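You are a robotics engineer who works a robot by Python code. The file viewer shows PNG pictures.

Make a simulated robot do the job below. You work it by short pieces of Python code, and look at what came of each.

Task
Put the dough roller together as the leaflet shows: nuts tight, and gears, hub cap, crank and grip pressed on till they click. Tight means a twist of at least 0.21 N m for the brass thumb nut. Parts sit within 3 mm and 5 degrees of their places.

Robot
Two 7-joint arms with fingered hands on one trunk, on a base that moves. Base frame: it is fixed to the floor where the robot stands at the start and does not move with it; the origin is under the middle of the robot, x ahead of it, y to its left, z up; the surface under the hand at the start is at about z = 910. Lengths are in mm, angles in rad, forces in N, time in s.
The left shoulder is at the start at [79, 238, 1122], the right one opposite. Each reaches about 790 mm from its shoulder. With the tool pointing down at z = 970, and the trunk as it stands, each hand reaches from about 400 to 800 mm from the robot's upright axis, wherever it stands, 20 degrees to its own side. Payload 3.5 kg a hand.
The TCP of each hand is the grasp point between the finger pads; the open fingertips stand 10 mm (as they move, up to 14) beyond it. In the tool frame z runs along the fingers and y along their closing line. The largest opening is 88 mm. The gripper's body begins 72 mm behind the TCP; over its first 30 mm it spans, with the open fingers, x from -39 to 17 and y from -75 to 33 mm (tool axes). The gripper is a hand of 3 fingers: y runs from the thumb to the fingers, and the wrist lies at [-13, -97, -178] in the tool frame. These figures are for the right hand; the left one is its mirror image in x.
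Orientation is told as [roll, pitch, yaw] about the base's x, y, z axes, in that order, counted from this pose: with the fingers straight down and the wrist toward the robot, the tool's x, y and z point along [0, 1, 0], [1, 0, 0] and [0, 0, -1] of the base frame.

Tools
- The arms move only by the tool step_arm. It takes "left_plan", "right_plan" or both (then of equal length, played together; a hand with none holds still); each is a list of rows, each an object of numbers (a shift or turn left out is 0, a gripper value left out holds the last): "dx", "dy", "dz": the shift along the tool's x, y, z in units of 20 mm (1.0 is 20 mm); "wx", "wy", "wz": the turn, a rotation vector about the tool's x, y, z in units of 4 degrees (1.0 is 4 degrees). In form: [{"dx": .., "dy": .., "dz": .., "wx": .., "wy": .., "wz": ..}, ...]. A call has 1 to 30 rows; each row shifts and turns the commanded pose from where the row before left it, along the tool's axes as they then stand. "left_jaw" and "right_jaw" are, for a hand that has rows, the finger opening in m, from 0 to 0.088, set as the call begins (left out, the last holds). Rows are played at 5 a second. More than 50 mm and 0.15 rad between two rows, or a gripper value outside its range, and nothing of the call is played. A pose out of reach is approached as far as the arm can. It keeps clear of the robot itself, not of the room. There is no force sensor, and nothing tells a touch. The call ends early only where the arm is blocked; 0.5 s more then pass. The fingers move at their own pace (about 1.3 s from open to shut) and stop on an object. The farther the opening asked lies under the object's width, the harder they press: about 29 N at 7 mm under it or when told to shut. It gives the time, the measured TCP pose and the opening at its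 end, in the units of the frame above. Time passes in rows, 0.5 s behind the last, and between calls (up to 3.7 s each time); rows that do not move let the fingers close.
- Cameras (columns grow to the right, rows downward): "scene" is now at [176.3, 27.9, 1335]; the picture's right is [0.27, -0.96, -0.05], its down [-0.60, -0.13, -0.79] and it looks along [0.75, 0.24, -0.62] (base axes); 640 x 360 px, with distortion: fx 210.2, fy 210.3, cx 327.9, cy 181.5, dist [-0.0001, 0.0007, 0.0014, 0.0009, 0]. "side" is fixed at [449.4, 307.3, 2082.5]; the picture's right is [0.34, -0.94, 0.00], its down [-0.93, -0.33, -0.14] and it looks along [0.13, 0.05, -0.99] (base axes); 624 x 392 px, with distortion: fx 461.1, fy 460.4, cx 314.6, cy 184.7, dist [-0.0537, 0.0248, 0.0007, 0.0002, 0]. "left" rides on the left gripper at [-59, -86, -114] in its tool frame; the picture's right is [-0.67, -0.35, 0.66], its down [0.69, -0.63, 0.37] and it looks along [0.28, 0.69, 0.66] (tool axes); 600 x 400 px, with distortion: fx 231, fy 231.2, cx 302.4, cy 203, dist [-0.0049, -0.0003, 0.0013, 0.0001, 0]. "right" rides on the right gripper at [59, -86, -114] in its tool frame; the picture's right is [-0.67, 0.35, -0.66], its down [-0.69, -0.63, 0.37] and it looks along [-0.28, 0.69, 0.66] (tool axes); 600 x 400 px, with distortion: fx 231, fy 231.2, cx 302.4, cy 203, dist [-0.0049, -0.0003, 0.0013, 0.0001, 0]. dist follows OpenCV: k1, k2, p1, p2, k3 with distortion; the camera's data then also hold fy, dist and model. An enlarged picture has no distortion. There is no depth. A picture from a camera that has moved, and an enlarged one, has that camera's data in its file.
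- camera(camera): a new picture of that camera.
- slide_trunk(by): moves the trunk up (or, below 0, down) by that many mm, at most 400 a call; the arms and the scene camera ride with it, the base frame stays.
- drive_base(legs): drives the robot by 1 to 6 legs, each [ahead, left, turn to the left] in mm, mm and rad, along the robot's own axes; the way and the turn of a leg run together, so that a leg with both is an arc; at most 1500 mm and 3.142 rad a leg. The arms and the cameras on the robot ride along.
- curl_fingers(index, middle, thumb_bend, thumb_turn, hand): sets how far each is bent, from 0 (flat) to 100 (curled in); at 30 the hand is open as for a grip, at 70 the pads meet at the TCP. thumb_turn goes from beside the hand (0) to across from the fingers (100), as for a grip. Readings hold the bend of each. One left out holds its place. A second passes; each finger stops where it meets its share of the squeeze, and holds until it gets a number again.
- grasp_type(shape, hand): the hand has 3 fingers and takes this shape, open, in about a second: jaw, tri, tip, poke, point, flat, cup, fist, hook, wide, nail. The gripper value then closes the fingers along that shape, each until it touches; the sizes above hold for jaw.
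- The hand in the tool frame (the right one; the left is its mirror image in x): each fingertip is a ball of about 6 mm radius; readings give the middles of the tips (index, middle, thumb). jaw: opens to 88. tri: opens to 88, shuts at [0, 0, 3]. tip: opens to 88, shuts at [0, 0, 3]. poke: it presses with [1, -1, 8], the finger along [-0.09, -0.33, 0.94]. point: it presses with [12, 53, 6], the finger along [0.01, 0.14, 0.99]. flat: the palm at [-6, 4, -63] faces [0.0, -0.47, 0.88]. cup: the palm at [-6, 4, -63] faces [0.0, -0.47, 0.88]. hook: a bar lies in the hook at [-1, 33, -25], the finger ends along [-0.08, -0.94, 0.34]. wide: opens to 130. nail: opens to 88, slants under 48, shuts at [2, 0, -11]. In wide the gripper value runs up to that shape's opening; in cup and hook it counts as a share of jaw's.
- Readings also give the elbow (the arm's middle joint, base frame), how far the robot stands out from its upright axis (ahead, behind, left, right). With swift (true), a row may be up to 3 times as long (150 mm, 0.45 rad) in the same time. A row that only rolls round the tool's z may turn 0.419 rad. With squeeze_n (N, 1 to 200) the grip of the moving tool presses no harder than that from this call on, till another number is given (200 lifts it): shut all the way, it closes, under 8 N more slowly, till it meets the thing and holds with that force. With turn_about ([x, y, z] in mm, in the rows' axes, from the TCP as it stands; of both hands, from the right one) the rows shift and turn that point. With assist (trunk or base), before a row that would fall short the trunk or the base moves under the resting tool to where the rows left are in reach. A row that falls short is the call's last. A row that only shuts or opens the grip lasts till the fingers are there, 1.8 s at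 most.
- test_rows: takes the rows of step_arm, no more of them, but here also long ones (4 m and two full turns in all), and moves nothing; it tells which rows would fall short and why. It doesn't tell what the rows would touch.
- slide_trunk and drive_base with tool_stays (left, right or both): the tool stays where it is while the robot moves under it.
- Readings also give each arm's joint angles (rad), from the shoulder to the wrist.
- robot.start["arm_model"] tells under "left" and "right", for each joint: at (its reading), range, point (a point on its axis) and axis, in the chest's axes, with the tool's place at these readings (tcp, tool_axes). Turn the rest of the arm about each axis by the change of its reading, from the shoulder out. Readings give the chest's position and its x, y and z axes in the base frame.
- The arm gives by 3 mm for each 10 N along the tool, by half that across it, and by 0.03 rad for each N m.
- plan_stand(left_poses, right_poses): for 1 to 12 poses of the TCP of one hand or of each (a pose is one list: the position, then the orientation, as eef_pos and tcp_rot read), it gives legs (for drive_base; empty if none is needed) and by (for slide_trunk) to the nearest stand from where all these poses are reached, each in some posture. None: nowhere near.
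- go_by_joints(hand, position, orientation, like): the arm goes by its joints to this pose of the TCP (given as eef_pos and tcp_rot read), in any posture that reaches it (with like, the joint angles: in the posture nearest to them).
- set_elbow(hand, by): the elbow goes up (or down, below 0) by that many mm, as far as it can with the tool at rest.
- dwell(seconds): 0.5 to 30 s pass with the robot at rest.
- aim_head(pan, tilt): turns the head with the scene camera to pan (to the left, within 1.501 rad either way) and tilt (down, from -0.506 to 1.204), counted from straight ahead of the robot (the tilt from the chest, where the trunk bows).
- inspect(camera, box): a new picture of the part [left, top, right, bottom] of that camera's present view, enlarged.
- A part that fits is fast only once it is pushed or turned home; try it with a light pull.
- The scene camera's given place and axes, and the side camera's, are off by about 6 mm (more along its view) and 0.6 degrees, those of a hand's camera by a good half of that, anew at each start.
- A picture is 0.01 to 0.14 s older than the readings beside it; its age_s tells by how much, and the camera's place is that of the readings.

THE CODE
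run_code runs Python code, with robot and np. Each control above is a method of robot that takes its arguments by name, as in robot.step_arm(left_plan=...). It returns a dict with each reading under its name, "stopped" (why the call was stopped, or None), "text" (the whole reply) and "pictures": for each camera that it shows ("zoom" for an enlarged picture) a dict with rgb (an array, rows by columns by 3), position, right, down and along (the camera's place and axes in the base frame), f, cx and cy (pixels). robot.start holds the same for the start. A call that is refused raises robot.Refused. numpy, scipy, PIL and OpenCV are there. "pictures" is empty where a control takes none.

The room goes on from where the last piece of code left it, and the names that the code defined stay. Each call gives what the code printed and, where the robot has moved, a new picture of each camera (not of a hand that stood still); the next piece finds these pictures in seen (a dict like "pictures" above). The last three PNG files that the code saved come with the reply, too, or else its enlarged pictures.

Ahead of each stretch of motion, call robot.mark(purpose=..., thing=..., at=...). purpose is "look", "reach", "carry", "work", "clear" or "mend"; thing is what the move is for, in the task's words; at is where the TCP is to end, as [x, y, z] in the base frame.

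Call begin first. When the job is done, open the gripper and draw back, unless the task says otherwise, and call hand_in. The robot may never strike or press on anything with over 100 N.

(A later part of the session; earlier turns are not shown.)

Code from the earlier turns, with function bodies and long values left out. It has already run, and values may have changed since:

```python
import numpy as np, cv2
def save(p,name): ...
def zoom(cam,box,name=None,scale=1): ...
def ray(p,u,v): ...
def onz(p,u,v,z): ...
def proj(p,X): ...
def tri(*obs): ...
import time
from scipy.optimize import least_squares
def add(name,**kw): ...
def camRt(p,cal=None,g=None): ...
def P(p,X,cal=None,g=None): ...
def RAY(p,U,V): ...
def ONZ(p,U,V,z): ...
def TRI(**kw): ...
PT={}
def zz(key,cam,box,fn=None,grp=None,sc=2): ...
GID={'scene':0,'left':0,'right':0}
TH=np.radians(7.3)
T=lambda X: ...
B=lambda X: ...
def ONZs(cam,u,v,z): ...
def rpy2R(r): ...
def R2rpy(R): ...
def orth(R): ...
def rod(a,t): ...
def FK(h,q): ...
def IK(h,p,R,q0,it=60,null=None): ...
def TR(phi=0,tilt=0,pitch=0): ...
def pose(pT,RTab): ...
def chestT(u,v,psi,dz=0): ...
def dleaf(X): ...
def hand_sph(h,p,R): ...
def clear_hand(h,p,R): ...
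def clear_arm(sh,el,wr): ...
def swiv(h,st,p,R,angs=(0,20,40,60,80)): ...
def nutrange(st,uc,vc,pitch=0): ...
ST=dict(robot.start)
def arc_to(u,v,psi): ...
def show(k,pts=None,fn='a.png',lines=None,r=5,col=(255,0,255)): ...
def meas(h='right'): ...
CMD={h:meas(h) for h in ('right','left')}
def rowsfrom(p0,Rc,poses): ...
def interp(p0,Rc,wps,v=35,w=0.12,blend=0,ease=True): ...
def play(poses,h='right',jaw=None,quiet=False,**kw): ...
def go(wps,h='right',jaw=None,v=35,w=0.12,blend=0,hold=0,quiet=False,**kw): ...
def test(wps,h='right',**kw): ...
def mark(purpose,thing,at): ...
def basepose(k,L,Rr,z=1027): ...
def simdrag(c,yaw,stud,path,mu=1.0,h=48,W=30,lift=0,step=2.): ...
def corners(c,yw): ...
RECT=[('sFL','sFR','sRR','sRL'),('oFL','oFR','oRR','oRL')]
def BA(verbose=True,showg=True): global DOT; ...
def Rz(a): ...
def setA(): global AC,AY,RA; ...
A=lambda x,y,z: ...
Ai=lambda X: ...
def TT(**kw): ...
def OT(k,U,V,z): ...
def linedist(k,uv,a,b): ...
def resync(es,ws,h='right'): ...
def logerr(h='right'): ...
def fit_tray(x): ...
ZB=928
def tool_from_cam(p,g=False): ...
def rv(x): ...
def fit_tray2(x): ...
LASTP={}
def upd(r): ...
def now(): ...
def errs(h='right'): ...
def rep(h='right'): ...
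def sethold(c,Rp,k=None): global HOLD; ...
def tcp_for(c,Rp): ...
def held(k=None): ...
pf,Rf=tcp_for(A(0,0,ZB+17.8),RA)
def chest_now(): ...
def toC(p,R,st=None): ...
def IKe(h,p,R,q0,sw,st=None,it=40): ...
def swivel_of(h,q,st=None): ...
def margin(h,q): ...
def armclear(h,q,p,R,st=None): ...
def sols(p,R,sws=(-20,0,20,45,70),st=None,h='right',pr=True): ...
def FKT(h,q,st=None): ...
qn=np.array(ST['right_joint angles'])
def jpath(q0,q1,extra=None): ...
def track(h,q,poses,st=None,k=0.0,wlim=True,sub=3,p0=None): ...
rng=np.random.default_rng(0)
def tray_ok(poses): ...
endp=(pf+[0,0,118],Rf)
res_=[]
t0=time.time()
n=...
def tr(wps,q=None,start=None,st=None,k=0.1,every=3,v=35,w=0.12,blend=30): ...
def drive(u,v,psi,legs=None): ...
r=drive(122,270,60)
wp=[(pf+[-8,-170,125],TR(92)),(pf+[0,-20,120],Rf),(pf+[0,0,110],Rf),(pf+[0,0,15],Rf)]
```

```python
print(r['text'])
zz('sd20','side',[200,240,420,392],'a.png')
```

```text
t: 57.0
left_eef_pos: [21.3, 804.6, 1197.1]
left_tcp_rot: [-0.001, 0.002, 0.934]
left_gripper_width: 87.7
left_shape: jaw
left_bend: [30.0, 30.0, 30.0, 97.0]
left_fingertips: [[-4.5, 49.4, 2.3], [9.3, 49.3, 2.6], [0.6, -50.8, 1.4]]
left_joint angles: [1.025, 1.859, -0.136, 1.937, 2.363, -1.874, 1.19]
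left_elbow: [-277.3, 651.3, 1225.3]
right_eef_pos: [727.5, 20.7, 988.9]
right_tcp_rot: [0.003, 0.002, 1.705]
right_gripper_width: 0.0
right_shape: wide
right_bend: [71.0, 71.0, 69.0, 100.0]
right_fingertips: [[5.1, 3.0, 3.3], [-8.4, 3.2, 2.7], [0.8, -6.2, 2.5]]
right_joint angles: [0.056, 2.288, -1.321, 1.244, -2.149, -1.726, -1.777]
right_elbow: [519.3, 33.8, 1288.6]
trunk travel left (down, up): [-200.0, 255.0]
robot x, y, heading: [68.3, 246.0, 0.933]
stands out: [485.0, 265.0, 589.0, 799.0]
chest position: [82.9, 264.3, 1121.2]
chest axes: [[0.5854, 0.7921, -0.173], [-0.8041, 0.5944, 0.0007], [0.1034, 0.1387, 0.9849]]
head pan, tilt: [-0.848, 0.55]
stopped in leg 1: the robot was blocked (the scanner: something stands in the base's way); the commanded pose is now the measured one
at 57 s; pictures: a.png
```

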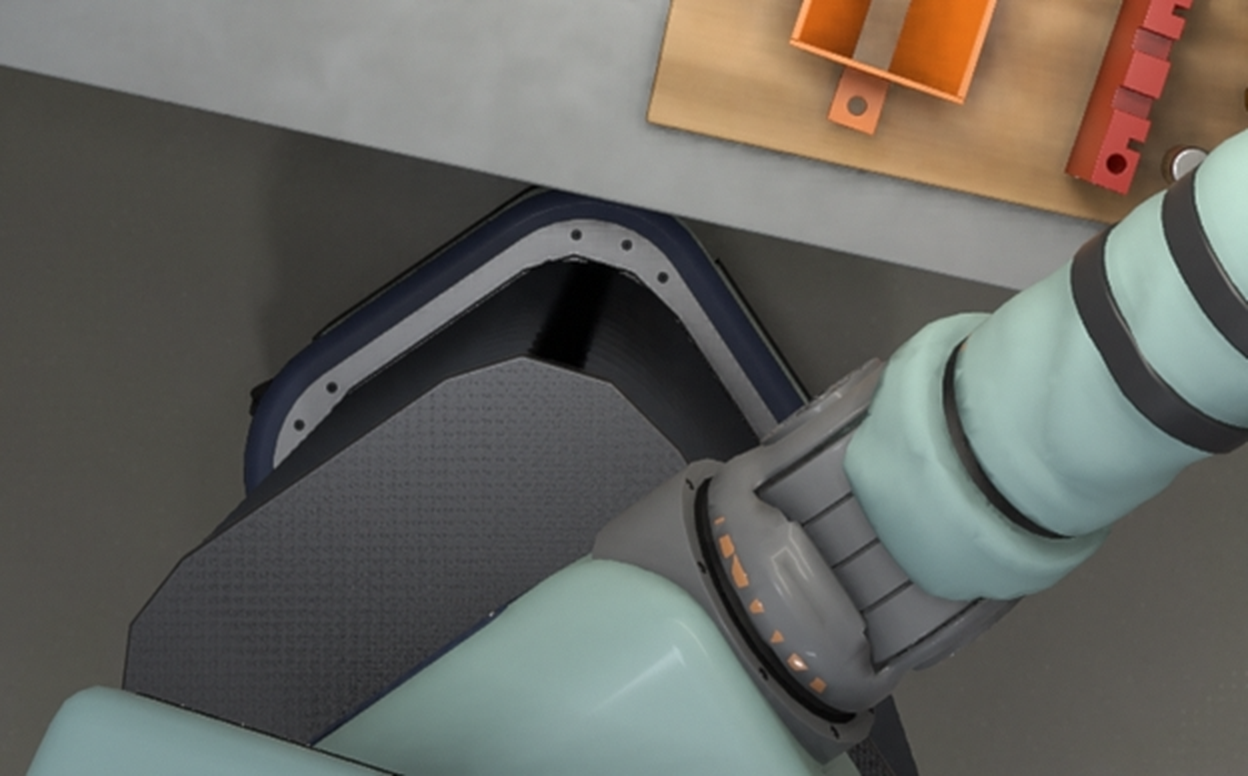

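```python
def drive(u,v,psi,legs=None):
    e0=errs()
    r=upd(robot.drive_base(legs=legs or [arc_to(u,v,psi)])); GID['right']+=1; GID['scene']+=1; GID['left']+=1
    if 'right' not in r['pictures']: upd(robot.camera(camera='right'))
    tail=r['text'].split('\n')[-1]
    if 'commanded pose is now' in r['text']: e0=(np.zeros(3),np.zeros(3))
    p,R=now(); CMD['right']=(p,R); CMD['left']=meas('left')
    print('robot',T(list(ST['robot x, y, heading'][:2])+[0])[:2],round(np.degrees(ST['robot x, y, heading'][2]-TH),1),'|',tail); rep()
    return r
r=drive(93,285,60)
wp=[(pf+[-8,-170,125],TR(92)),(pf+[0,-20,120],Rf),(pf+[0,0,110],Rf),(pf+[0,0,15],Rf)]
test(wp+[(pf,Rf)]); tr(wp); print(tray_ok(interp(*CMD['right'],wp[:3],blend=25)))
```

```text
robot [ 91.1 287.4] 60.5 | head pan, tilt: [-0.848, 0.55]
t=58.8 right cmd [775.  141.  989.6] err [0. 0. 0.] [0.0, 0.0, 0.0] eeferr [-0.6 -1.4 -0. ] w 0.0 elb [ 559.  122. 1291.] q [0.06, 2.29, -1.32, 1.24, -2.15, -1.73, -1.78] 
5 every row is in reach
right fingertips at the last pose, as now bent (base frame): [[756.0, 513.0, 938.0], [770.0, 514.0, 938.0], [761.0, 505.0, 939.0]]
hand clearance 42.97555129306454
   0 [780. 154. 999.] [0.04, 2.31, -1.26, 1.25, -2.16, -1.7, -1.72] e 0.0 sw 84 elb [ 560.  128. 1293.] clr 59
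   3 [ 808.  231. 1056.] [-0.02, 2.4, -1.02, 1.22, -2.21, -1.59, -1.42] e 0.0 sw 79 elb [ 551.  152. 1314.] clr 47
   6 [ 817.  326. 1064.] [-0.2, 2.44, -0.67, 1.21, -2.32, -1.38, -1.23] e 0.0 sw 76 elb [ 555.  184. 1316.] clr 43
   9 [ 821.  409. 1038.] [-0.48, 2.47, -0.32, 1.16, -2.4, -1.2, -1.13] e 0.0 sw 75 elb [ 570.  221. 1299.] clr 43
   12 [821. 412. 956.] [-0.72, 2.4, -0.12, 1.2, -2.42, -1.01, -1.3] e 0.0 sw 74 elb [ 591.  223. 1265.] clr 43
   maxerr 0.0 maxstep 0.13 minclr 43
17.799999999999955
at 59 s; pictures: scene, right, left, side
```

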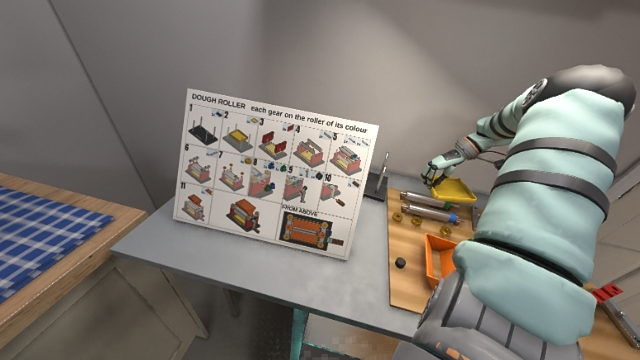

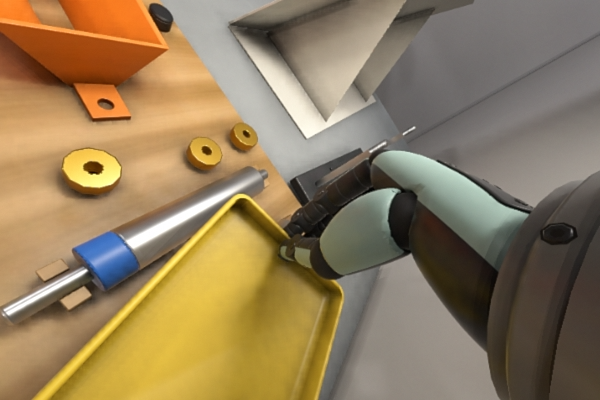

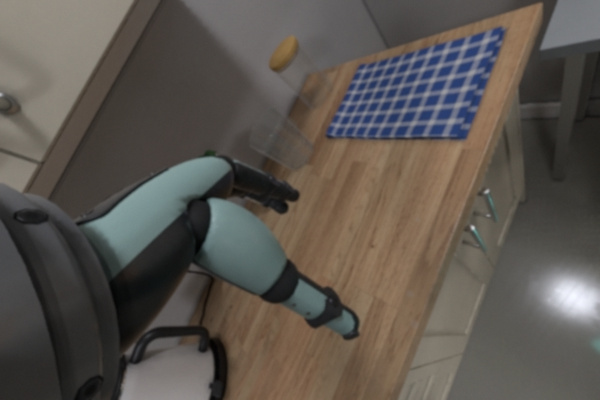

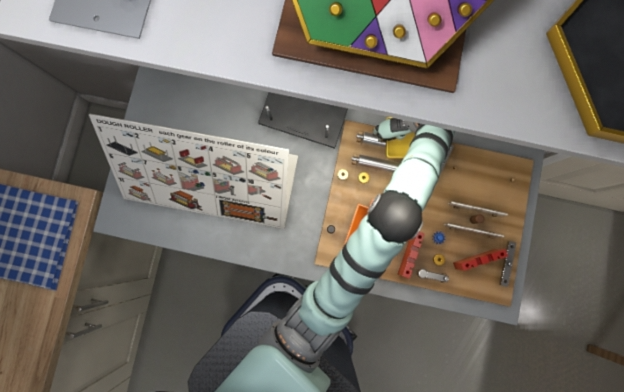

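```python
wp=[(pf+[-15,-195,125],TR(94)),(pf+[0,-15,122],Rf),(pf+[0,0,110],Rf),(pf+[0,0,15],Rf)]
go(wp,blend=20,v=32)
def box_lines(c,R,hx,hy,z=0): return [[B(c+R@[a*hx,b*hy,z]) for a,b in[(1,1),(1,-1),(-1,-1),(-1,1),(1,1)]]]
zz('r15','right',[0,100,420,400]); c_,R_=held()
show('r15',{n:PT[n] for n in RECT[0]},'a.png',lines=box_lines(c_,R_,50,59.6)+box_lines(A(0,0,ZB),RA,64,104))
zz('sd21','side',[245,85,365,160]); show('sd21',{n:PT[n] for n in RECT[0]},'b.png',lines=box_lines(c_,R_,50,59.6))
print(Ai(c_))
```

```text
t=62.1 right cmd [820.5 412.1 956.5] err [ -45.6 -271.2   33.1] [0.55, -1.04, 18.75] eeferr [-1.  -1.2 -2.4] w 0.0 elb [ 588.  228. 1268.] q [-0.7, 2.42, -0.18, 1.23, -2.35, -1.02, -1.35] 
[   2.7 -271.1  993.4]
at 62 s; pictures: scene, right, side, a.png, b.png
```

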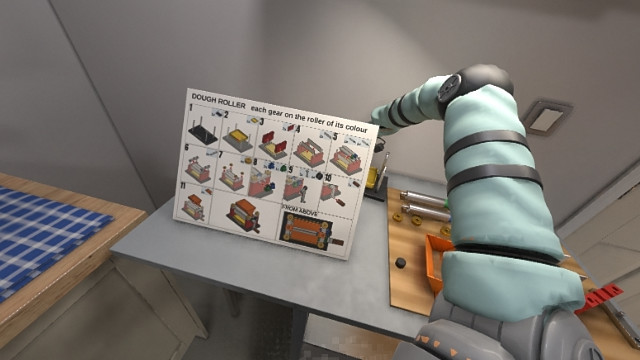

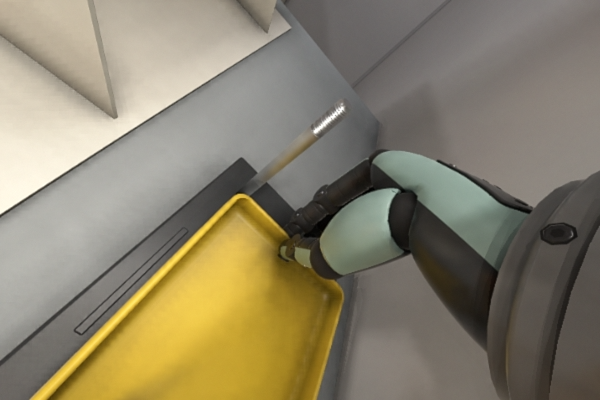

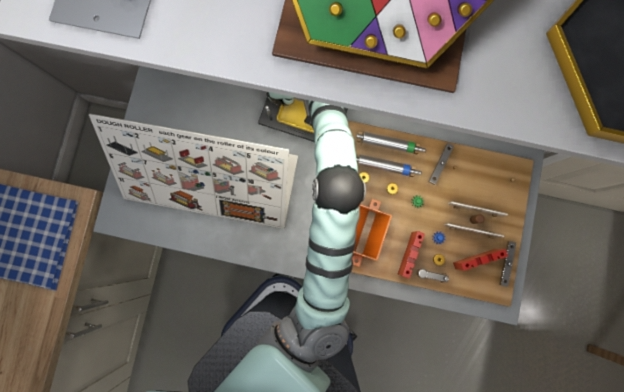

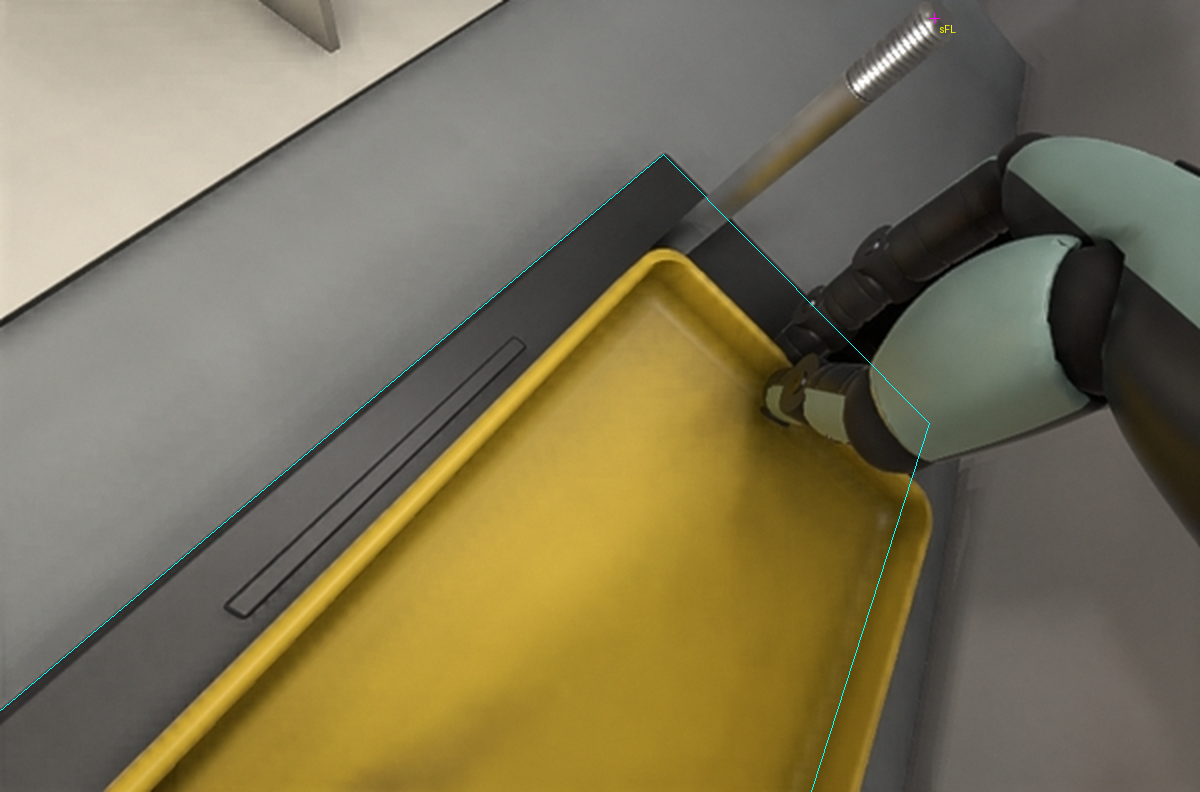

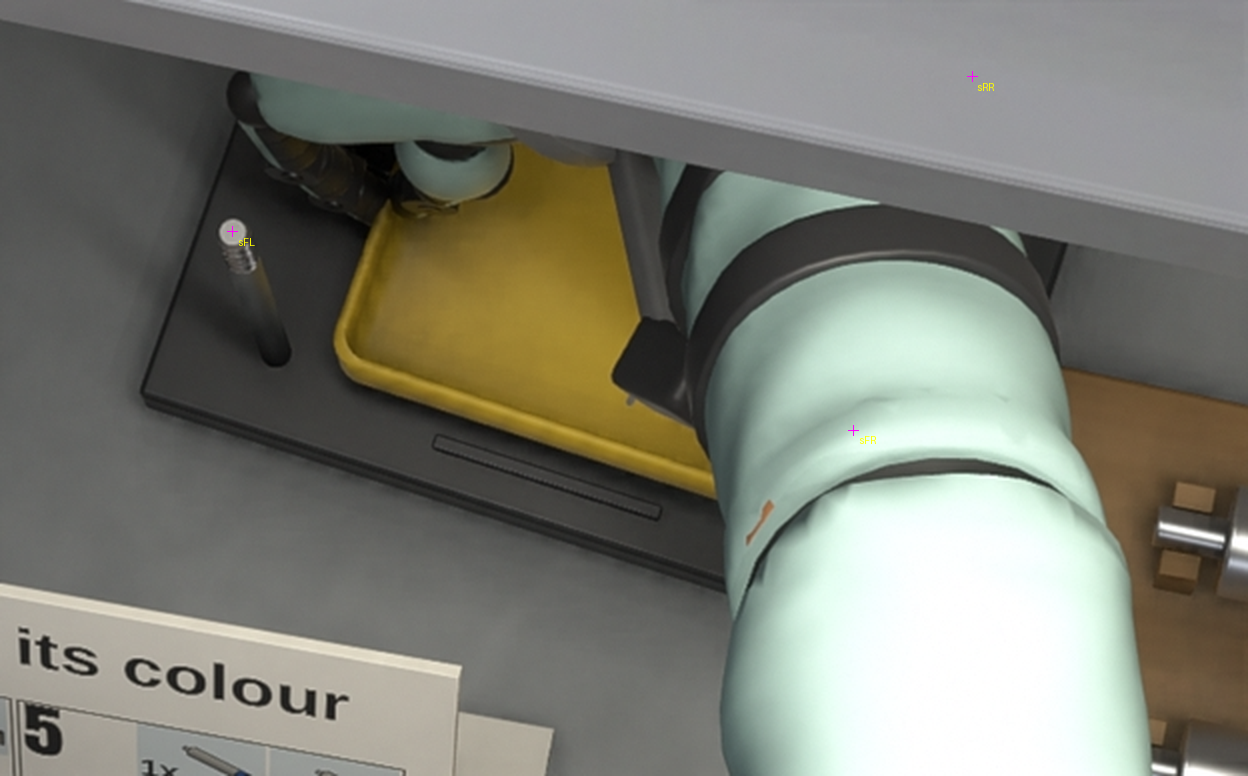

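```python
def now():
    if LASTP.get('t')!=(ST['t'],GID['right']):
        p=robot.inspect(camera='right',box=[200,150,400,300])['pictures']['zoom'] if False else robot.camera(camera='right')['pictures']['right']
        LASTP['right']=p; LASTP['t']=(ST['t'],GID['right'])
    return tool_from_cam(LASTP['right'])
rep()
c_,R_=held(); print(Ai(c_))
def fit_tray3(x):
    c=x[:3];R=rv(x[3:])@RA;w,l=99.9/2,119.2/2
    C=[c+R@[a*w,b*l,0] for a,b in[(1,1),(1,-1),(-1,-1),(-1,1)]]
    o=[('r15',(692,262),3),('r15',(780,350),3),('r15',(630,265),2),('r15',(112,785),2),('r15',(930,545),0),('r15',(863,785),0),('sd21',(380,210),3),('sd21',(340,315),3),('sd21',(380,377),2),('sd21',(700,478),2)]
    return [linedist(k,uv,C[i],C[(i+1)%4]) for k,uv,i in o]+list((x[3:5])/1.0)
s=least_squares(fit_tray3,[*c_,0,0,0]);print('tray',Ai(s.x[:3]),s.x[3:],s.fun)
print('ribs',[Ai(OT('r15',*uv,ZB+3)) for uv in [(515,337),(526,348),(225,606),(245,617)]])
show('sd21',None,'b.png',lines=box_lines(c_,R_,50,59.6))
```

```text
t=62.1 right cmd [820.5 412.1 956.5] err [ 0.7 -0.3 -3. ] [-0.12, -0.11, 0.06] eeferr [-1.  -1.2 -2.4] w 0.0 elb [ 588.  228. 1268.] q [-0.7, 2.42, -0.18, 1.23, -2.35, -1.02, -1.35] 
[  0.8  -0.2 957.9]
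tray [  1.2  -2.5 958.1] [1.  0.8 0.3] [-1.3  0.   1.2  0.6  0.2 -0.1  2.2 -1.1 -2.1 -0.7  1.   0.8]
ribs [array([-54.4,  31.2, 931. ]), array([-51.1,  30.9, 931. ]), array([-54.5, -27.8, 931. ]), array([-51.4, -27.7, 931. ])]
at 62 s; pictures: b.png
```

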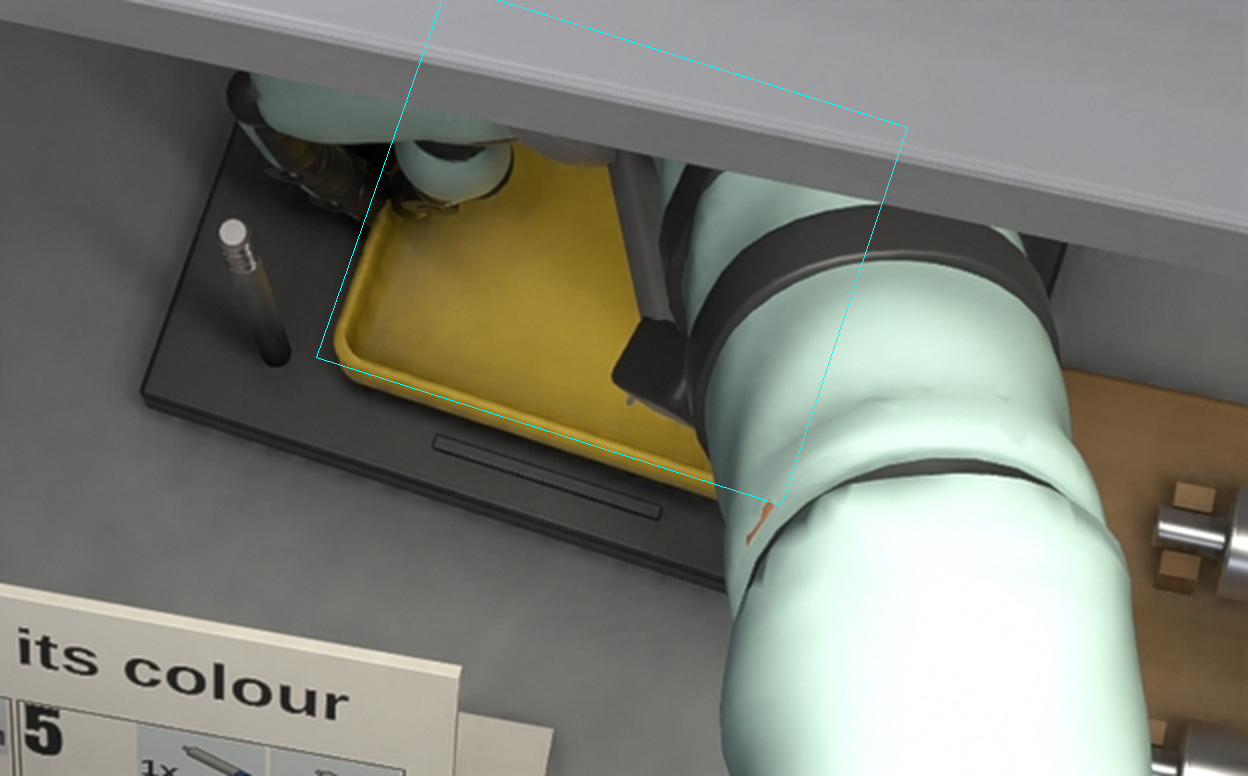

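```python
p,R=CMD['right']; d=RA@np.array([-1.1,2.2,0])
go([(p+d+[0,0,-4],R),(p+d+[0,0,-12.8],R)],v=5)
mark('clear','tray',p+[0,-20,110])
go([CMD['right']],jaw=18,hold=1)
zz('r16','right',[0,100,420,400]); show('r16',None,'a.png',lines=box_lines(A(0,0,ZB+17.8),RA,50,59.6))
zz('sd22','side',[245,85,365,160]); show('sd22',None,'b.png',lines=box_lines(A(0,0,ZB+17.8),RA,50,59.6))
```

```text
t=63.0 right cmd [819.7 414.4 943.7] err [ 0.6 -1.3 -0.1] [-0.06, -0.11, -0.01] eeferr [ 0.5 -3.5 -0.5] w 0.0 elb [ 592.  231. 1263.] q [-0.74, 2.42, -0.15, 1.23, -2.34, -1.0, -1.38] 
t=64.4 right cmd [819.7 414.4 943.7] err [ 0.1 -1.2 -0.4] [-0.12, -0.14, 0.03] eeferr [ 0.  -3.4 -0.7] w 19.1 elb [ 592.  231. 1263.] q [-0.74, 2.42, -0.15, 1.23, -2.34, -1.0, -1.38]
at 64 s; pictures: scene, right, side, a.png, b.png
```

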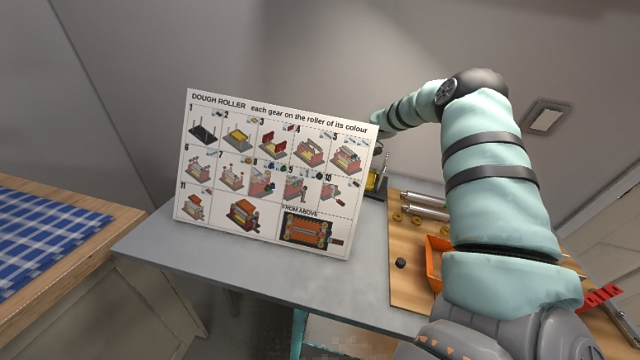

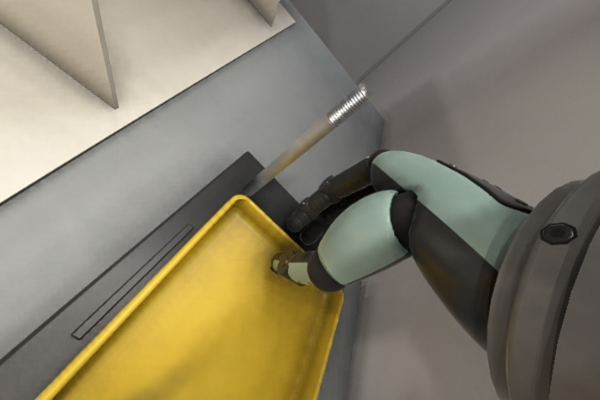

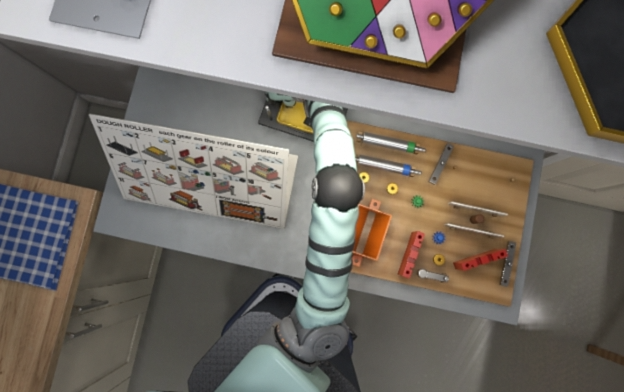

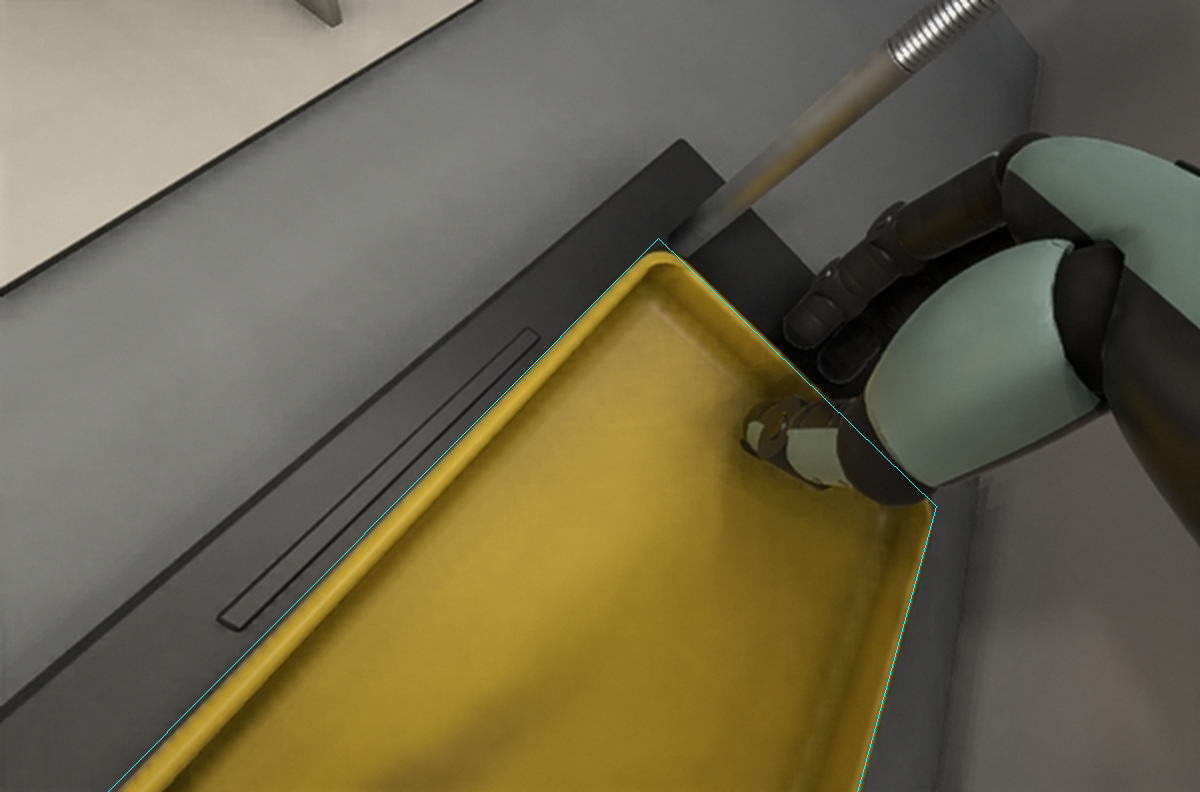

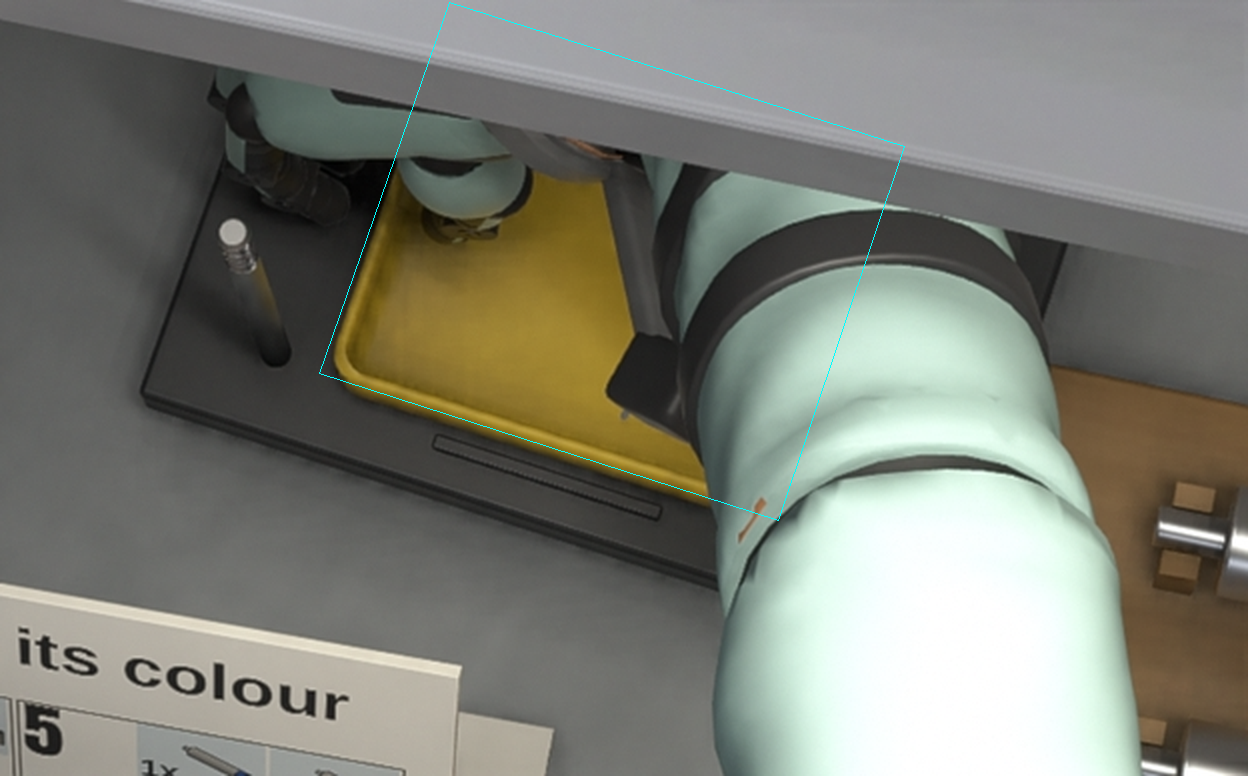

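```python
def ride(pose_,st0,st1):
    pc,RC=toC(*pose_,st0); return st1[0]+st1[1]@pc,st1[1]@RC
stP=chestT(97,275,10); stQ=chestT(97,275,45)
fa=T(PT['fAn']);fb=T(PT['fAf']);cA=(fa+fb)/2;yA=np.degrees(np.arctan2(*(fb-fa)[[1,0]]))
fa=T(PT['fBl']);fb=T(PT['fBr']);cB=(fa+fb)/2;yB=np.degrees(np.arctan2(*(fb-fa)[[1,0]])); print(cA,yA,cB,yB)
p,R=CMD['right']; up=[(p+[0,0,60],R),(p+[-10,-40,140],R)]
q1=tr(up,every=0)
s1=ride(up[-1],chest_now(),stP); print(s1[0])
def jpath(q0,q1,st):
    for t in np.linspace(0,1,9):
        q=q0+(q1-q0)*t; x,R,ps=FKT('right',q,st)
        print(f'  {t:.2f}',x.round(0),'tilt',round(np.degrees(np.arccos(-R[2,2]))),'clr',round(armclear('right',q,x,R,st)),'elb',ps[3].round(0))
gA=cA+[0,0,-12]; RgA=TR(90+yA)
S=sols(gA+[0,0,100],RgA,st=stP,sws=(-10,10,30,50,70))
for sg,sw,q,m in S:
    if sg>0 and m>0.1: print(sw,q.round(2).tolist())
print('B rev');S2=sols(cB+[0,0,-12],TR(yB-90),st=stP,sws=(10,30,50,70,90))
for sg,sw,q,m in S2:
    if sg>0 : print(sw,q.round(2).tolist())
```

```text
[513.8  21.3 989.7] -8.267414044514261 [ 536.6 -145.6  989.7] -60.73064347935072
   5 [ 810.  374. 1084.] [-0.18, 2.46, -0.52, 1.23, -2.47, -1.29, -1.05] e 0.0 sw 70 elb [ 551.  191. 1322.] clr 54
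   maxerr 0.0 maxstep 0.13 minclr 44
[ 624.3 -219.4 1083.9]
    + -10: [-1.4, 1.7, 2.0] m0.50 c186 | 10: [-1.1, 1.4, 1.9] m0.43 c249 | 30: [-0.7, 1.1, 1.6] m-1.54 c270 | 50: [-0.3, 1.1, 1.3] m-1.74 c269 | 70: [0.1, 1.1, 0.9] m-1.90 c270
    - -10: [2.7, -1.7, -0.1] m0.12 c186 | 10: [2.9, -1.4, -0.5] m0.00 c249 | 30: [3.1, -1.2, -0.8] m-0.26 c269 | 50: [-2.9, -1.1, -1.3] m-1.74 c269 | 70: [-2.5, -1.1, -1.7] m-1.90 c269
-10 [0.2, 1.66, 0.4, 2.02, -1.41, 1.67, 1.99]
10 [1.43, 2.03, -1.06, 2.09, -1.06, 1.38, 1.86]
B rev
    + 10: - | 30: [-2.1, 2.3, -0.9] m0.20 c169 | 50: [-1.7, 1.9, -0.8] m-0.34 c169 | 70: [-1.3, 1.6, -0.8] m-0.54 c169 | 90: [-0.9, 1.4, -1.0] m-0.33 c169
    - 10: - | 30: [2.9, -2.4, -2.3] m-0.00 c169 | 50: [2.9, -2.1, -2.7] m0.01 c169 | 70: [2.8, -1.6, -3.0] m-0.54 c169 | 90: [3.1, -1.6, 3.0] m-0.31 c169
30 [2.27, 1.64, -2.37, 1.73, -2.09, 2.32, -0.91]
50 [2.59, 1.41, -2.91, 1.71, -1.66, 1.93, -0.8]
70 [2.63, 1.15, 3.1, 1.71, -1.29, 1.64, -0.83]
90 [2.59, 0.9, 2.9, 1.71, -0.92, 1.43, -0.97]
at 64 s; pictures: none, as the robot has not moved
```

```python
def yawpath(p0,a0,p1,a1,n=None,**k):
    n=n or max(1,int(np.ceil(abs(a1-a0)/80))); p0=np.array(p0,float);p1=np.array(p1,float)
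    return [(p0+(p1-p0)*i/n,TR(a0+(a1-a0)*i/n,**k)) for i in range(1,n+1)]
def quick(q,start,wps,st,k=0.1):
    poses=interp(*start,wps,v=35,w=0.12,blend=20); Q,E=track('right',q,poses,st=st,k=k,sub=2)
    return Q[-1],f"e{E.max():.2f} st{np.abs(np.diff(np.r_[[q],Q],axis=0)).max():.2f} c{min(armclear('right',a,*b,st) for a,b in zip(Q,poses)):.0f} {Q[-1].round(1).tolist()}"
hL=A(0,75,1095);hR=A(0,-75,1095);phiA=90+AY
for psiP,psiQ,v in [(10,45,275),(25,45,275),(45,45,260),(45,45,300),(25,50,250)]:
    sP=chestT(97,v,psiP); sQ=chestT(95,v,psiQ); dpsi=psiQ-psiP; print('P',psiP,'Q',psiQ,v)
    q,e=IKe('right',gA+[0,0,100],RgA,[0.2,1.5,0.4,2.0,-1.4,1.7,2.0],-20,sP); print('  start',q.round(2).tolist(),margin('right',q).min().round(2))
    preL=ride((hL+[0,-40,0],TR(phiA)),sQ,sP)
    q,t=quick(q,(gA+[0,0,100],RgA),[(gA,RgA),(gA+[0,0,100],RgA),preL],sP); print('  pickA',t)
    q,t=quick(q,(hL+[0,-40,0],TR(phiA)),[(hL,TR(phiA)),(hL-[0,0,110],TR(phiA)),(hL-[0,0,40],TR(phiA)),(hL+[0,-100,-30],TR(phiA))],sQ); print('  placeA',t)
    s=ride((hL+[0,-100,-30],TR(phiA)),sQ,sP); gB=cB+[0,0,-12]
    for name,phB,phP in (('rev',yB-90,phiA),('nat',yB+90,phiA-180)):
        q2,t=quick(q,s,yawpath(s[0],phiA-dpsi,gB+[0,0,70],phB)+[(gB,TR(phB))],sP); print('  ',name,'pickB',t)
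        pre=ride((hR+[0,-40,0],TR(phP)),sQ,sP)
        q2,t=quick(q2,(gB,TR(phB)),[(gB+[0,0,90],TR(phB))]+yawpath(gB+[0,0,90],phB,pre[0],phP-dpsi),sP); print('     carry',t)
        q2,t=quick(q2,(hR+[0,-40,0],TR(phP)),[(hR,TR(phP)),(hR-[0,0,110],TR(phP))],sQ); print('     place',t)
```

```text
P 10 Q 45 275
  start [0.36, 1.53, 0.35, 2.03, -1.57, 1.84, 2.0] 0.49
  pickA e0.00 st0.26 c108 [1.4, 1.3, -0.7, 1.0, -1.9, 1.8, 2.0]
  placeA e0.00 st0.09 c48 [1.2, 1.5, -0.8, 1.2, -1.6, 1.6, 2.0]
   rev pickB e1.15 st0.52 c71 [1.6, 1.1, -2.5, 0.1, -2.2, 2.9, 3.0]
     carry e1.09 st0.24 c129 [1.8, 1.2, -2.3, 0.0, -1.0, 2.4, 0.9]
     place e0.35 st0.96 c-20 [1.5, 1.1, -0.8, 0.0, -2.1, 2.2, 1.0]
   nat pickB e0.00 st0.25 c167 [0.9, 2.3, -1.2, 2.0, -0.7, 0.6, 2.1]
     carry e0.72 st0.61 c136 [-0.8, 2.4, 0.9, 1.1, 2.6, -2.3, 3.0]
     place e0.29 st0.08 c21 [-1.0, 2.6, 0.7, 1.0, 2.7, -2.0, 3.0]
P 25 Q 45 275
  start [-0.66, 1.36, 1.32, 2.12, -1.52, 1.86, 1.93] 0.39
  pickA e0.00 st0.25 c62 [-1.0, 2.5, 0.9, 0.7, -0.7, 1.4, 1.7]
  placeA e0.07 st0.24 c48 [-0.9, 2.4, 0.8, 0.9, -0.7, 1.3, 1.7]
   rev pickB e0.95 st0.75 c87 [-1.2, 2.6, -0.9, 0.8, -1.1, 2.9, 3.0]
     carry e0.92 st0.60 c110 [0.8, 1.7, -0.3, 1.2, -1.6, 1.8, 1.8]
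     place e0.00 st0.10 c63 [0.6, 1.6, -0.3, 1.3, -1.5, 1.4, 2.0]
   nat pickB e0.00 st0.32 c96 [-0.7, 0.9, 1.3, 2.0, -2.1, 1.8, 2.2]
     carry e0.71 st1.00 c50 [1.9, 0.9, -2.3, 0.1, -2.7, 2.9, 3.0]
     place e0.77 st0.06 c-8 [1.7, 0.8, -2.3, 0.0, -2.6, 2.9, 3.0]
P 45 Q 45 260
  start [-1.11, 0.84, 1.7, 2.19, -1.45, 1.95, 1.73] 0.04
  pickA e0.01 st0.48 c46 [-1.1, 2.5, 1.2, 0.7, -1.0, 1.4, 1.8]
  placeA e0.10 st0.14 c48 [-1.0, 2.4, 0.8, 0.9, -0.7, 1.3, 1.7]
   rev pickB e1.33 st0.73 c55 [-1.2, 1.5, 0.9, 0.6, -2.8, 2.9, 3.0]
     carry e1.17 st0.75 c33 [1.2, 1.8, -0.8, 1.2, -1.4, 1.6, 1.8]
     place e0.00 st0.10 c63 [1.0, 1.7, -0.8, 1.4, -1.3, 1.3, 2.0]
   nat pickB e0.00 st0.34 c56 [-0.9, 0.5, 1.6, 2.0, -2.1, 1.9, 2.0]
     carry e1.22 st1.00 c19 [-0.4, 2.4, 0.5, 1.0, -2.7, 2.9, 3.0]
     place e1.17 st0.36 c21 [-1.2, 2.6, 0.7, 0.3, -2.2, 2.9, 3.0]
P 45 Q 45 300
  start [-1.14, 0.79, 1.69, 2.09, -1.51, 2.06, 1.54] 0.01
  pickA e0.00 st0.33 c46 [-0.9, 2.5, 0.6, 0.8, -0.5, 1.4, 1.7]
  placeA e0.01 st0.34 c48 [-0.9, 2.3, 0.7, 1.0, -0.7, 1.3, 1.7]
   rev pickB e1.18 st0.34 c55 [-1.2, 1.6, 0.8, 0.4, -2.8, 2.9, 3.0]
     carry e1.09 st0.76 c-3 [1.8, 1.3, -1.4, 0.1, -1.8, 2.5, 0.8]
     place e0.36 st0.16 c-21 [1.5, 1.1, -1.1, 0.0, -1.9, 2.4, 0.8]
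   nat pickB e0.00 st0.40 c58 [-0.9, 0.5, 1.6, 1.8, -2.1, 1.9, 1.9]
     carry e1.21 st0.78 c19 [-0.2, 2.2, 0.4, 1.1, -2.8, 2.9, 3.0]
     place e1.21 st0.36 c21 [-1.2, 2.6, 0.7, 0.3, -2.3, 2.9, 3.0]
P 25 Q 50 250
  start [-0.57, 1.4, 1.26, 2.16, -1.51, 1.81, 2.04] 0.35
  pickA e0.00 st0.26 c66 [-0.8, 2.5, 0.6, 0.8, -0.6, 1.3, 1.7]
  placeA e0.00 st0.31 c48 [-0.8, 2.3, 0.6, 1.0, -0.7, 1.3, 1.8]
   rev pickB e1.18 st0.47 c66 [-1.1, 2.4, -0.2, 0.6, -1.9, 2.9, 3.0]
     carry e1.13 st0.86 c114 [1.2, 1.9, -0.9, 1.3, -1.2, 1.5, 1.8]
     place e0.00 st0.11 c63 [1.0, 1.8, -1.0, 1.4, -1.1, 1.1, 1.9]
   nat pickB e0.00 st0.49 c106 [-0.6, 0.9, 1.2, 2.1, -2.1, 1.8, 2.3]
     carry e0.79 st1.00 c55 [1.9, 1.0, -2.4, 0.1, -2.7, 2.9, 3.0]
     place e0.78 st0.09 c-5 [1.7, 0.9, -2.3, 0.0, -2.6, 2.9, 3.0]
at 64 s; pictures: none, as the robot has not moved
```

```python
stN=chest_now(); gB=cB+[0,0,-12]; RgB=TR(yB-90)
p,R=CMD['right']
for mid,ph in [([690,60,1090],55),([660,-20,1090],30),([640,-60,1085],10)]:
    up=[(p+[0,0,70],R),(p+[-10,-60,135],TR(82)),(np.array(mid,float),TR(ph))]
    print(mid,ph); q1=tr(up,every=0)
    for sw in (75,95):
        q2,e=IKe('right',gB+[0,0,95],RgB,[0.0,2.3,-1.3,1.6,-1.2,1.5,-0.85],sw); print('  sw',sw,q2.round(2).tolist(),e.round(3),margin('right',q2).min().round(2))
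    xs=[FKT('right',q1+(q2-q1)*t)[0] for t in np.linspace(0,1,9)]; print([x.round(0).tolist() for x in xs])
q3,t=quick(q2,(gB+[0,0,95],RgB),[(gB,RgB),(gB+[0,0,90],RgB)],stN);print(t)
wps=yawpath(gB+[0,0,90],yB-90,[700,100,1100],20)+yawpath([700,100,1100],20,hR,phiA)+[(hR-[0,0,110],TR(phiA))]
q4=tr(wps,q=q3,start=(gB+[0,0,90],RgB),every=4)
```

```text
[690, 60, 1090] 55
   14 [ 690.   60. 1090.] [-0.38, 2.57, -1.78, 1.6, -1.3, -1.98, -1.55] e 0.15 sw 128 elb [ 542.  200. 1332.] clr 157
   maxerr 0.292 maxstep 1.02 minclr 44
  sw 75 [0.62, 2.81, -2.02, 1.65, -1.38, 1.68, -1.44] 0.002 -0.25
  sw 95 [0.32, 2.71, -2.06, 1.66, -1.01, 1.46, -1.54] 0.0 -0.14
[[711.0, 48.0, 1078.0], [772.0, 12.0, 1094.0], [807.0, -43.0, 1120.0], [808.0, -108.0, 1142.0], [777.0, -169.0, 1153.0], [721.0, -210.0, 1146.0], [652.0, -222.0, 1125.0], [586.0, -199.0, 1096.0], [537.0, -146.0, 1073.0]]
[660, -20, 1090] 30
   17 [ 660.  -20. 1090.] [-0.81, 2.46, -1.91, 1.79, -0.74, -2.3, -1.29] e 0.0 sw 155 elb [ 581.  207. 1284.] clr 142
   maxerr 0.325 maxstep 0.74 minclr 44
  sw 75 [0.62, 2.81, -2.02, 1.65, -1.38, 1.68, -1.44] 0.002 -0.25
  sw 95 [0.32, 2.71, -2.06, 1.66, -1.01, 1.46, -1.54] 0.0 -0.14
[[660.0, -20.0, 1090.0], [721.0, -55.0, 1107.0], [754.0, -103.0, 1129.0], [758.0, -155.0, 1147.0], [732.0, -201.0, 1153.0], [686.0, -228.0, 1144.0], [630.0, -229.0, 1122.0], [577.0, -201.0, 1094.0], [537.0, -146.0, 1073.0]]
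[640, -60, 1085] 10
   18 [ 640.  -60. 1085.] [-0.63, 2.46, -2.05, 1.86, -0.95, -1.96, -1.31] e 0.0 sw 148 elb [ 567.  194. 1303.] clr 154
   maxerr 0.389 maxstep 1.02 minclr 44
  sw 75 [0.62, 2.81, -2.02, 1.65, -1.38, 1.68, -1.44] 0.002 -0.25
  sw 95 [0.32, 2.71, -2.06, 1.66, -1.01, 1.46, -1.54] 0.0 -0.14
[[640.0, -60.0, 1085.0], [685.0, -104.0, 1097.0], [708.0, -151.0, 1113.0], [706.0, -194.0, 1127.0], [683.0, -226.0, 1132.0], [646.0, -240.0, 1126.0], [603.0, -232.0, 1109.0], [564.0, -199.0, 1089.0], [537.0, -146.0, 1073.0]]
e0.00 st0.44 c135 [-0.2, 2.5, -2.0, 1.7, -0.4, 1.3, -1.9]
   0 [ 540. -141. 1068.] [-0.35, 2.53, -1.96, 1.72, -0.3, 1.24, -1.97] e 0.0 sw 131 elb [ 542.  187. 1331.] clr 156
   4 [ 566. -102. 1073.] [-0.89, 2.57, -1.73, 1.84, 0.25, 1.12, -2.62] e 0.14 sw 154 elb [ 581.  242. 1280.] clr 116
   8 [ 591.  -63. 1079.] [-0.56, 2.57, -1.69, 1.78, -0.02, 0.92, -2.55] e 0.44 sw 135 elb [ 558.  219. 1315.] clr 155
   12 [ 617.  -24. 1084.] [-0.3, 2.57, -1.62, 1.79, -0.24, 0.71, -2.59] e 0.68 sw 118 elb [ 539.  194. 1335.] clr 157
   16 [ 643.   14. 1089.] [0.41, 2.57, -1.59, 1.62, -0.89, 1.03, -2.77] e 0.75 sw 78 elb [ 489.  103. 1347.] clr 136
   20 [ 669.   53. 1094.] [0.63, 2.57, -1.47, 1.6, -1.02, 1.09, -3.0] e 0.72 sw 62 elb [ 479.   78. 1338.] clr 137
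   24 [ 695.   92. 1099.] [1.0, 2.57, -1.36, 1.8, -1.38, 1.11, -3.0] e 0.64 sw 38 elb [ 467.   34. 1309.] clr 138
   28 [ 736.  160. 1098.] [1.13, 2.57, -1.28, 1.98, -1.56, 0.95, -3.0] e 0.51 sw 31 elb [ 465.   23. 1297.] clr 128
   32 [ 781.  235. 1096.] [1.45, 2.57, -1.45, 2.13, -1.82, 0.74, -3.0] e 0.58 sw 19 elb [ 466.   -6. 1253.] clr 101
   36 [ 807.  278. 1036.] [1.23, 2.44, -1.54, 2.11, -1.87, 0.29, -3.0] e 0.62 sw 33 elb [ 498.   24. 1269.] clr 63
   38 [807. 278. 985.] [1.07, 2.37, -1.57, 2.07, -1.9, 0.08, -2.94] e 0.54 sw 42 elb [ 516.   43. 1274.] clr 63
   maxerr 0.756 maxstep 0.46 minclr 63
at 64 s; pictures: none, as the robot has not moved
```

```python
p,R=CMD['right']; up=[(p+[0,0,70],R),(p+[-12,-45,150],R)]
q1=tr(up,every=0)
for v in (275,):
    stP=chestT(97,v,10); s1=ride(up[-1],chest_now(),stP); print(s1[0])
    for sw in (-15,0):
        q2,e=IKe('right',gA+[0,0,90],RgA,[0.2,1.5,0.4,2.0,-1.4,1.7,2.0],sw,stP); print(q2.round(2).tolist(),margin('right',q2).min())
        jpath(q1,q2,stP)
```

```text
5 [ 808.  369. 1094.] [-0.14, 2.47, -0.55, 1.23, -2.47, -1.32, -1.03] e 0.0 sw 69 elb [ 548.  188. 1325.] clr 56
   maxerr 0.0 maxstep 0.14 minclr 44
[ 619.1 -221.1 1093.9]
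[0.27, 1.58, 0.37, 2.04, -1.5, 1.74, 2.0] 0.47720540286485
  0.00 [ 619. -221. 1094.] tilt 1 clr 259 elb [ 313. -137. 1326.]
  0.12 [ 687. -172. 1113.] tilt 33 clr 201 elb [ 306. -159. 1308.]
  0.25 [ 739. -153. 1148.] tilt 66 clr 161 elb [ 301. -180. 1287.]
  0.38 [ 768. -160. 1166.] tilt 94 clr 146 elb [ 297. -197. 1264.]
  0.50 [ 774. -168. 1151.] tilt 106 clr 152 elb [ 294. -211. 1239.]
  0.62 [ 754. -150. 1110.] tilt 93 clr 179 elb [ 294. -223. 1213.]
  0.75 [ 703.  -99. 1068.] tilt 65 clr 197 elb [ 296. -231. 1185.]
  0.88 [ 620.  -31. 1052.] tilt 32 clr 181 elb [ 299. -235. 1157.]
  1.00 [ 514.   21. 1068.] tilt 0 clr 166 elb [ 305. -236. 1128.]
[-0.13, 1.78, 0.61, 2.01, -1.26, 1.51, 1.95] 0.5024766855252873
  0.00 [ 619. -221. 1094.] tilt 1 clr 259 elb [ 313. -137. 1326.]
  0.12 [ 688. -161. 1111.] tilt 32 clr 199 elb [ 313. -153. 1310.]
  0.25 [ 740. -134. 1143.] tilt 65 clr 157 elb [ 311. -168. 1294.]
  0.38 [ 772. -135. 1162.] tilt 92 clr 140 elb [ 308. -182. 1278.]
  0.50 [ 779. -144. 1149.] tilt 104 clr 147 elb [ 305. -195. 1261.]
  0.62 [ 758. -132. 1109.] tilt 93 clr 175 elb [ 300. -207. 1243.]
  0.75 [ 705.  -90. 1068.] tilt 66 clr 222 elb [ 294. -218. 1224.]
  0.88 [ 621.  -30. 1050.] tilt 33 clr 216 elb [ 288. -227. 1205.]
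  1.00 [ 514.   21. 1068.] tilt 0 clr 213 elb [ 281. -235. 1185.]
at 64 s; pictures: none, as the robot has not moved
```

```python
go(up,blend=25,quiet=True)
mark('reach','side frame',gA)
r=drive(97,275,10)
def gobj(p,R,like,h='right'):
    ps=pose(p,R); r=upd(robot.go_by_joints(hand=h,position=[float(x) for x in ps[:3]],orientation=[float(x) for x in ps[3:]],like=[float(x) for x in like])); GID[h]+=1; GID['scene']+=1
    CMD[h]=(np.array(p,float),R); print(r['text'].split('\n')[-1]); rep(h); return r
q2,e=IKe('right',gA+[0,0,85],RgA,[0.2,1.5,0.4,2.0,-1.4,1.7,2.0],-15); print(q2.round(2).tolist())
try: gobj(gA+[0,0,85],RgA,q2)
except robot.Refused as ex: print('refused',ex)
```

```text
robot [ 98.  270.3] 11.4 | head pan, tilt: [-0.848, 0.55]
t=68.9 right cmd [ 632.3 -210.1 1095.2] err [0. 0. 0.] [0.0, 0.0, 0.0] eeferr [-2.3  0.4 -0.9] w 19.2 elb [ 325. -128. 1332.] q [-0.15, 2.51, -0.6, 1.24, -2.4, -1.33, -1.07] 
[0.14, 1.57, 0.49, 2.07, -1.5, 1.73, 2.01]
head pan, tilt: [-0.848, 0.55]
t=72.8 right cmd [ 513.8   21.3 1062.7] err [ 2.2  0.6 -0.6] [0.28, -0.17, 0.26] eeferr [0.6 0.6 0.7] w 19.2 elb [ 304. -238. 1126.] q [0.11, 1.58, 0.52, 2.06, -1.49, 1.72, 2.0]
at 73 s; pictures: scene, right, left, side
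```

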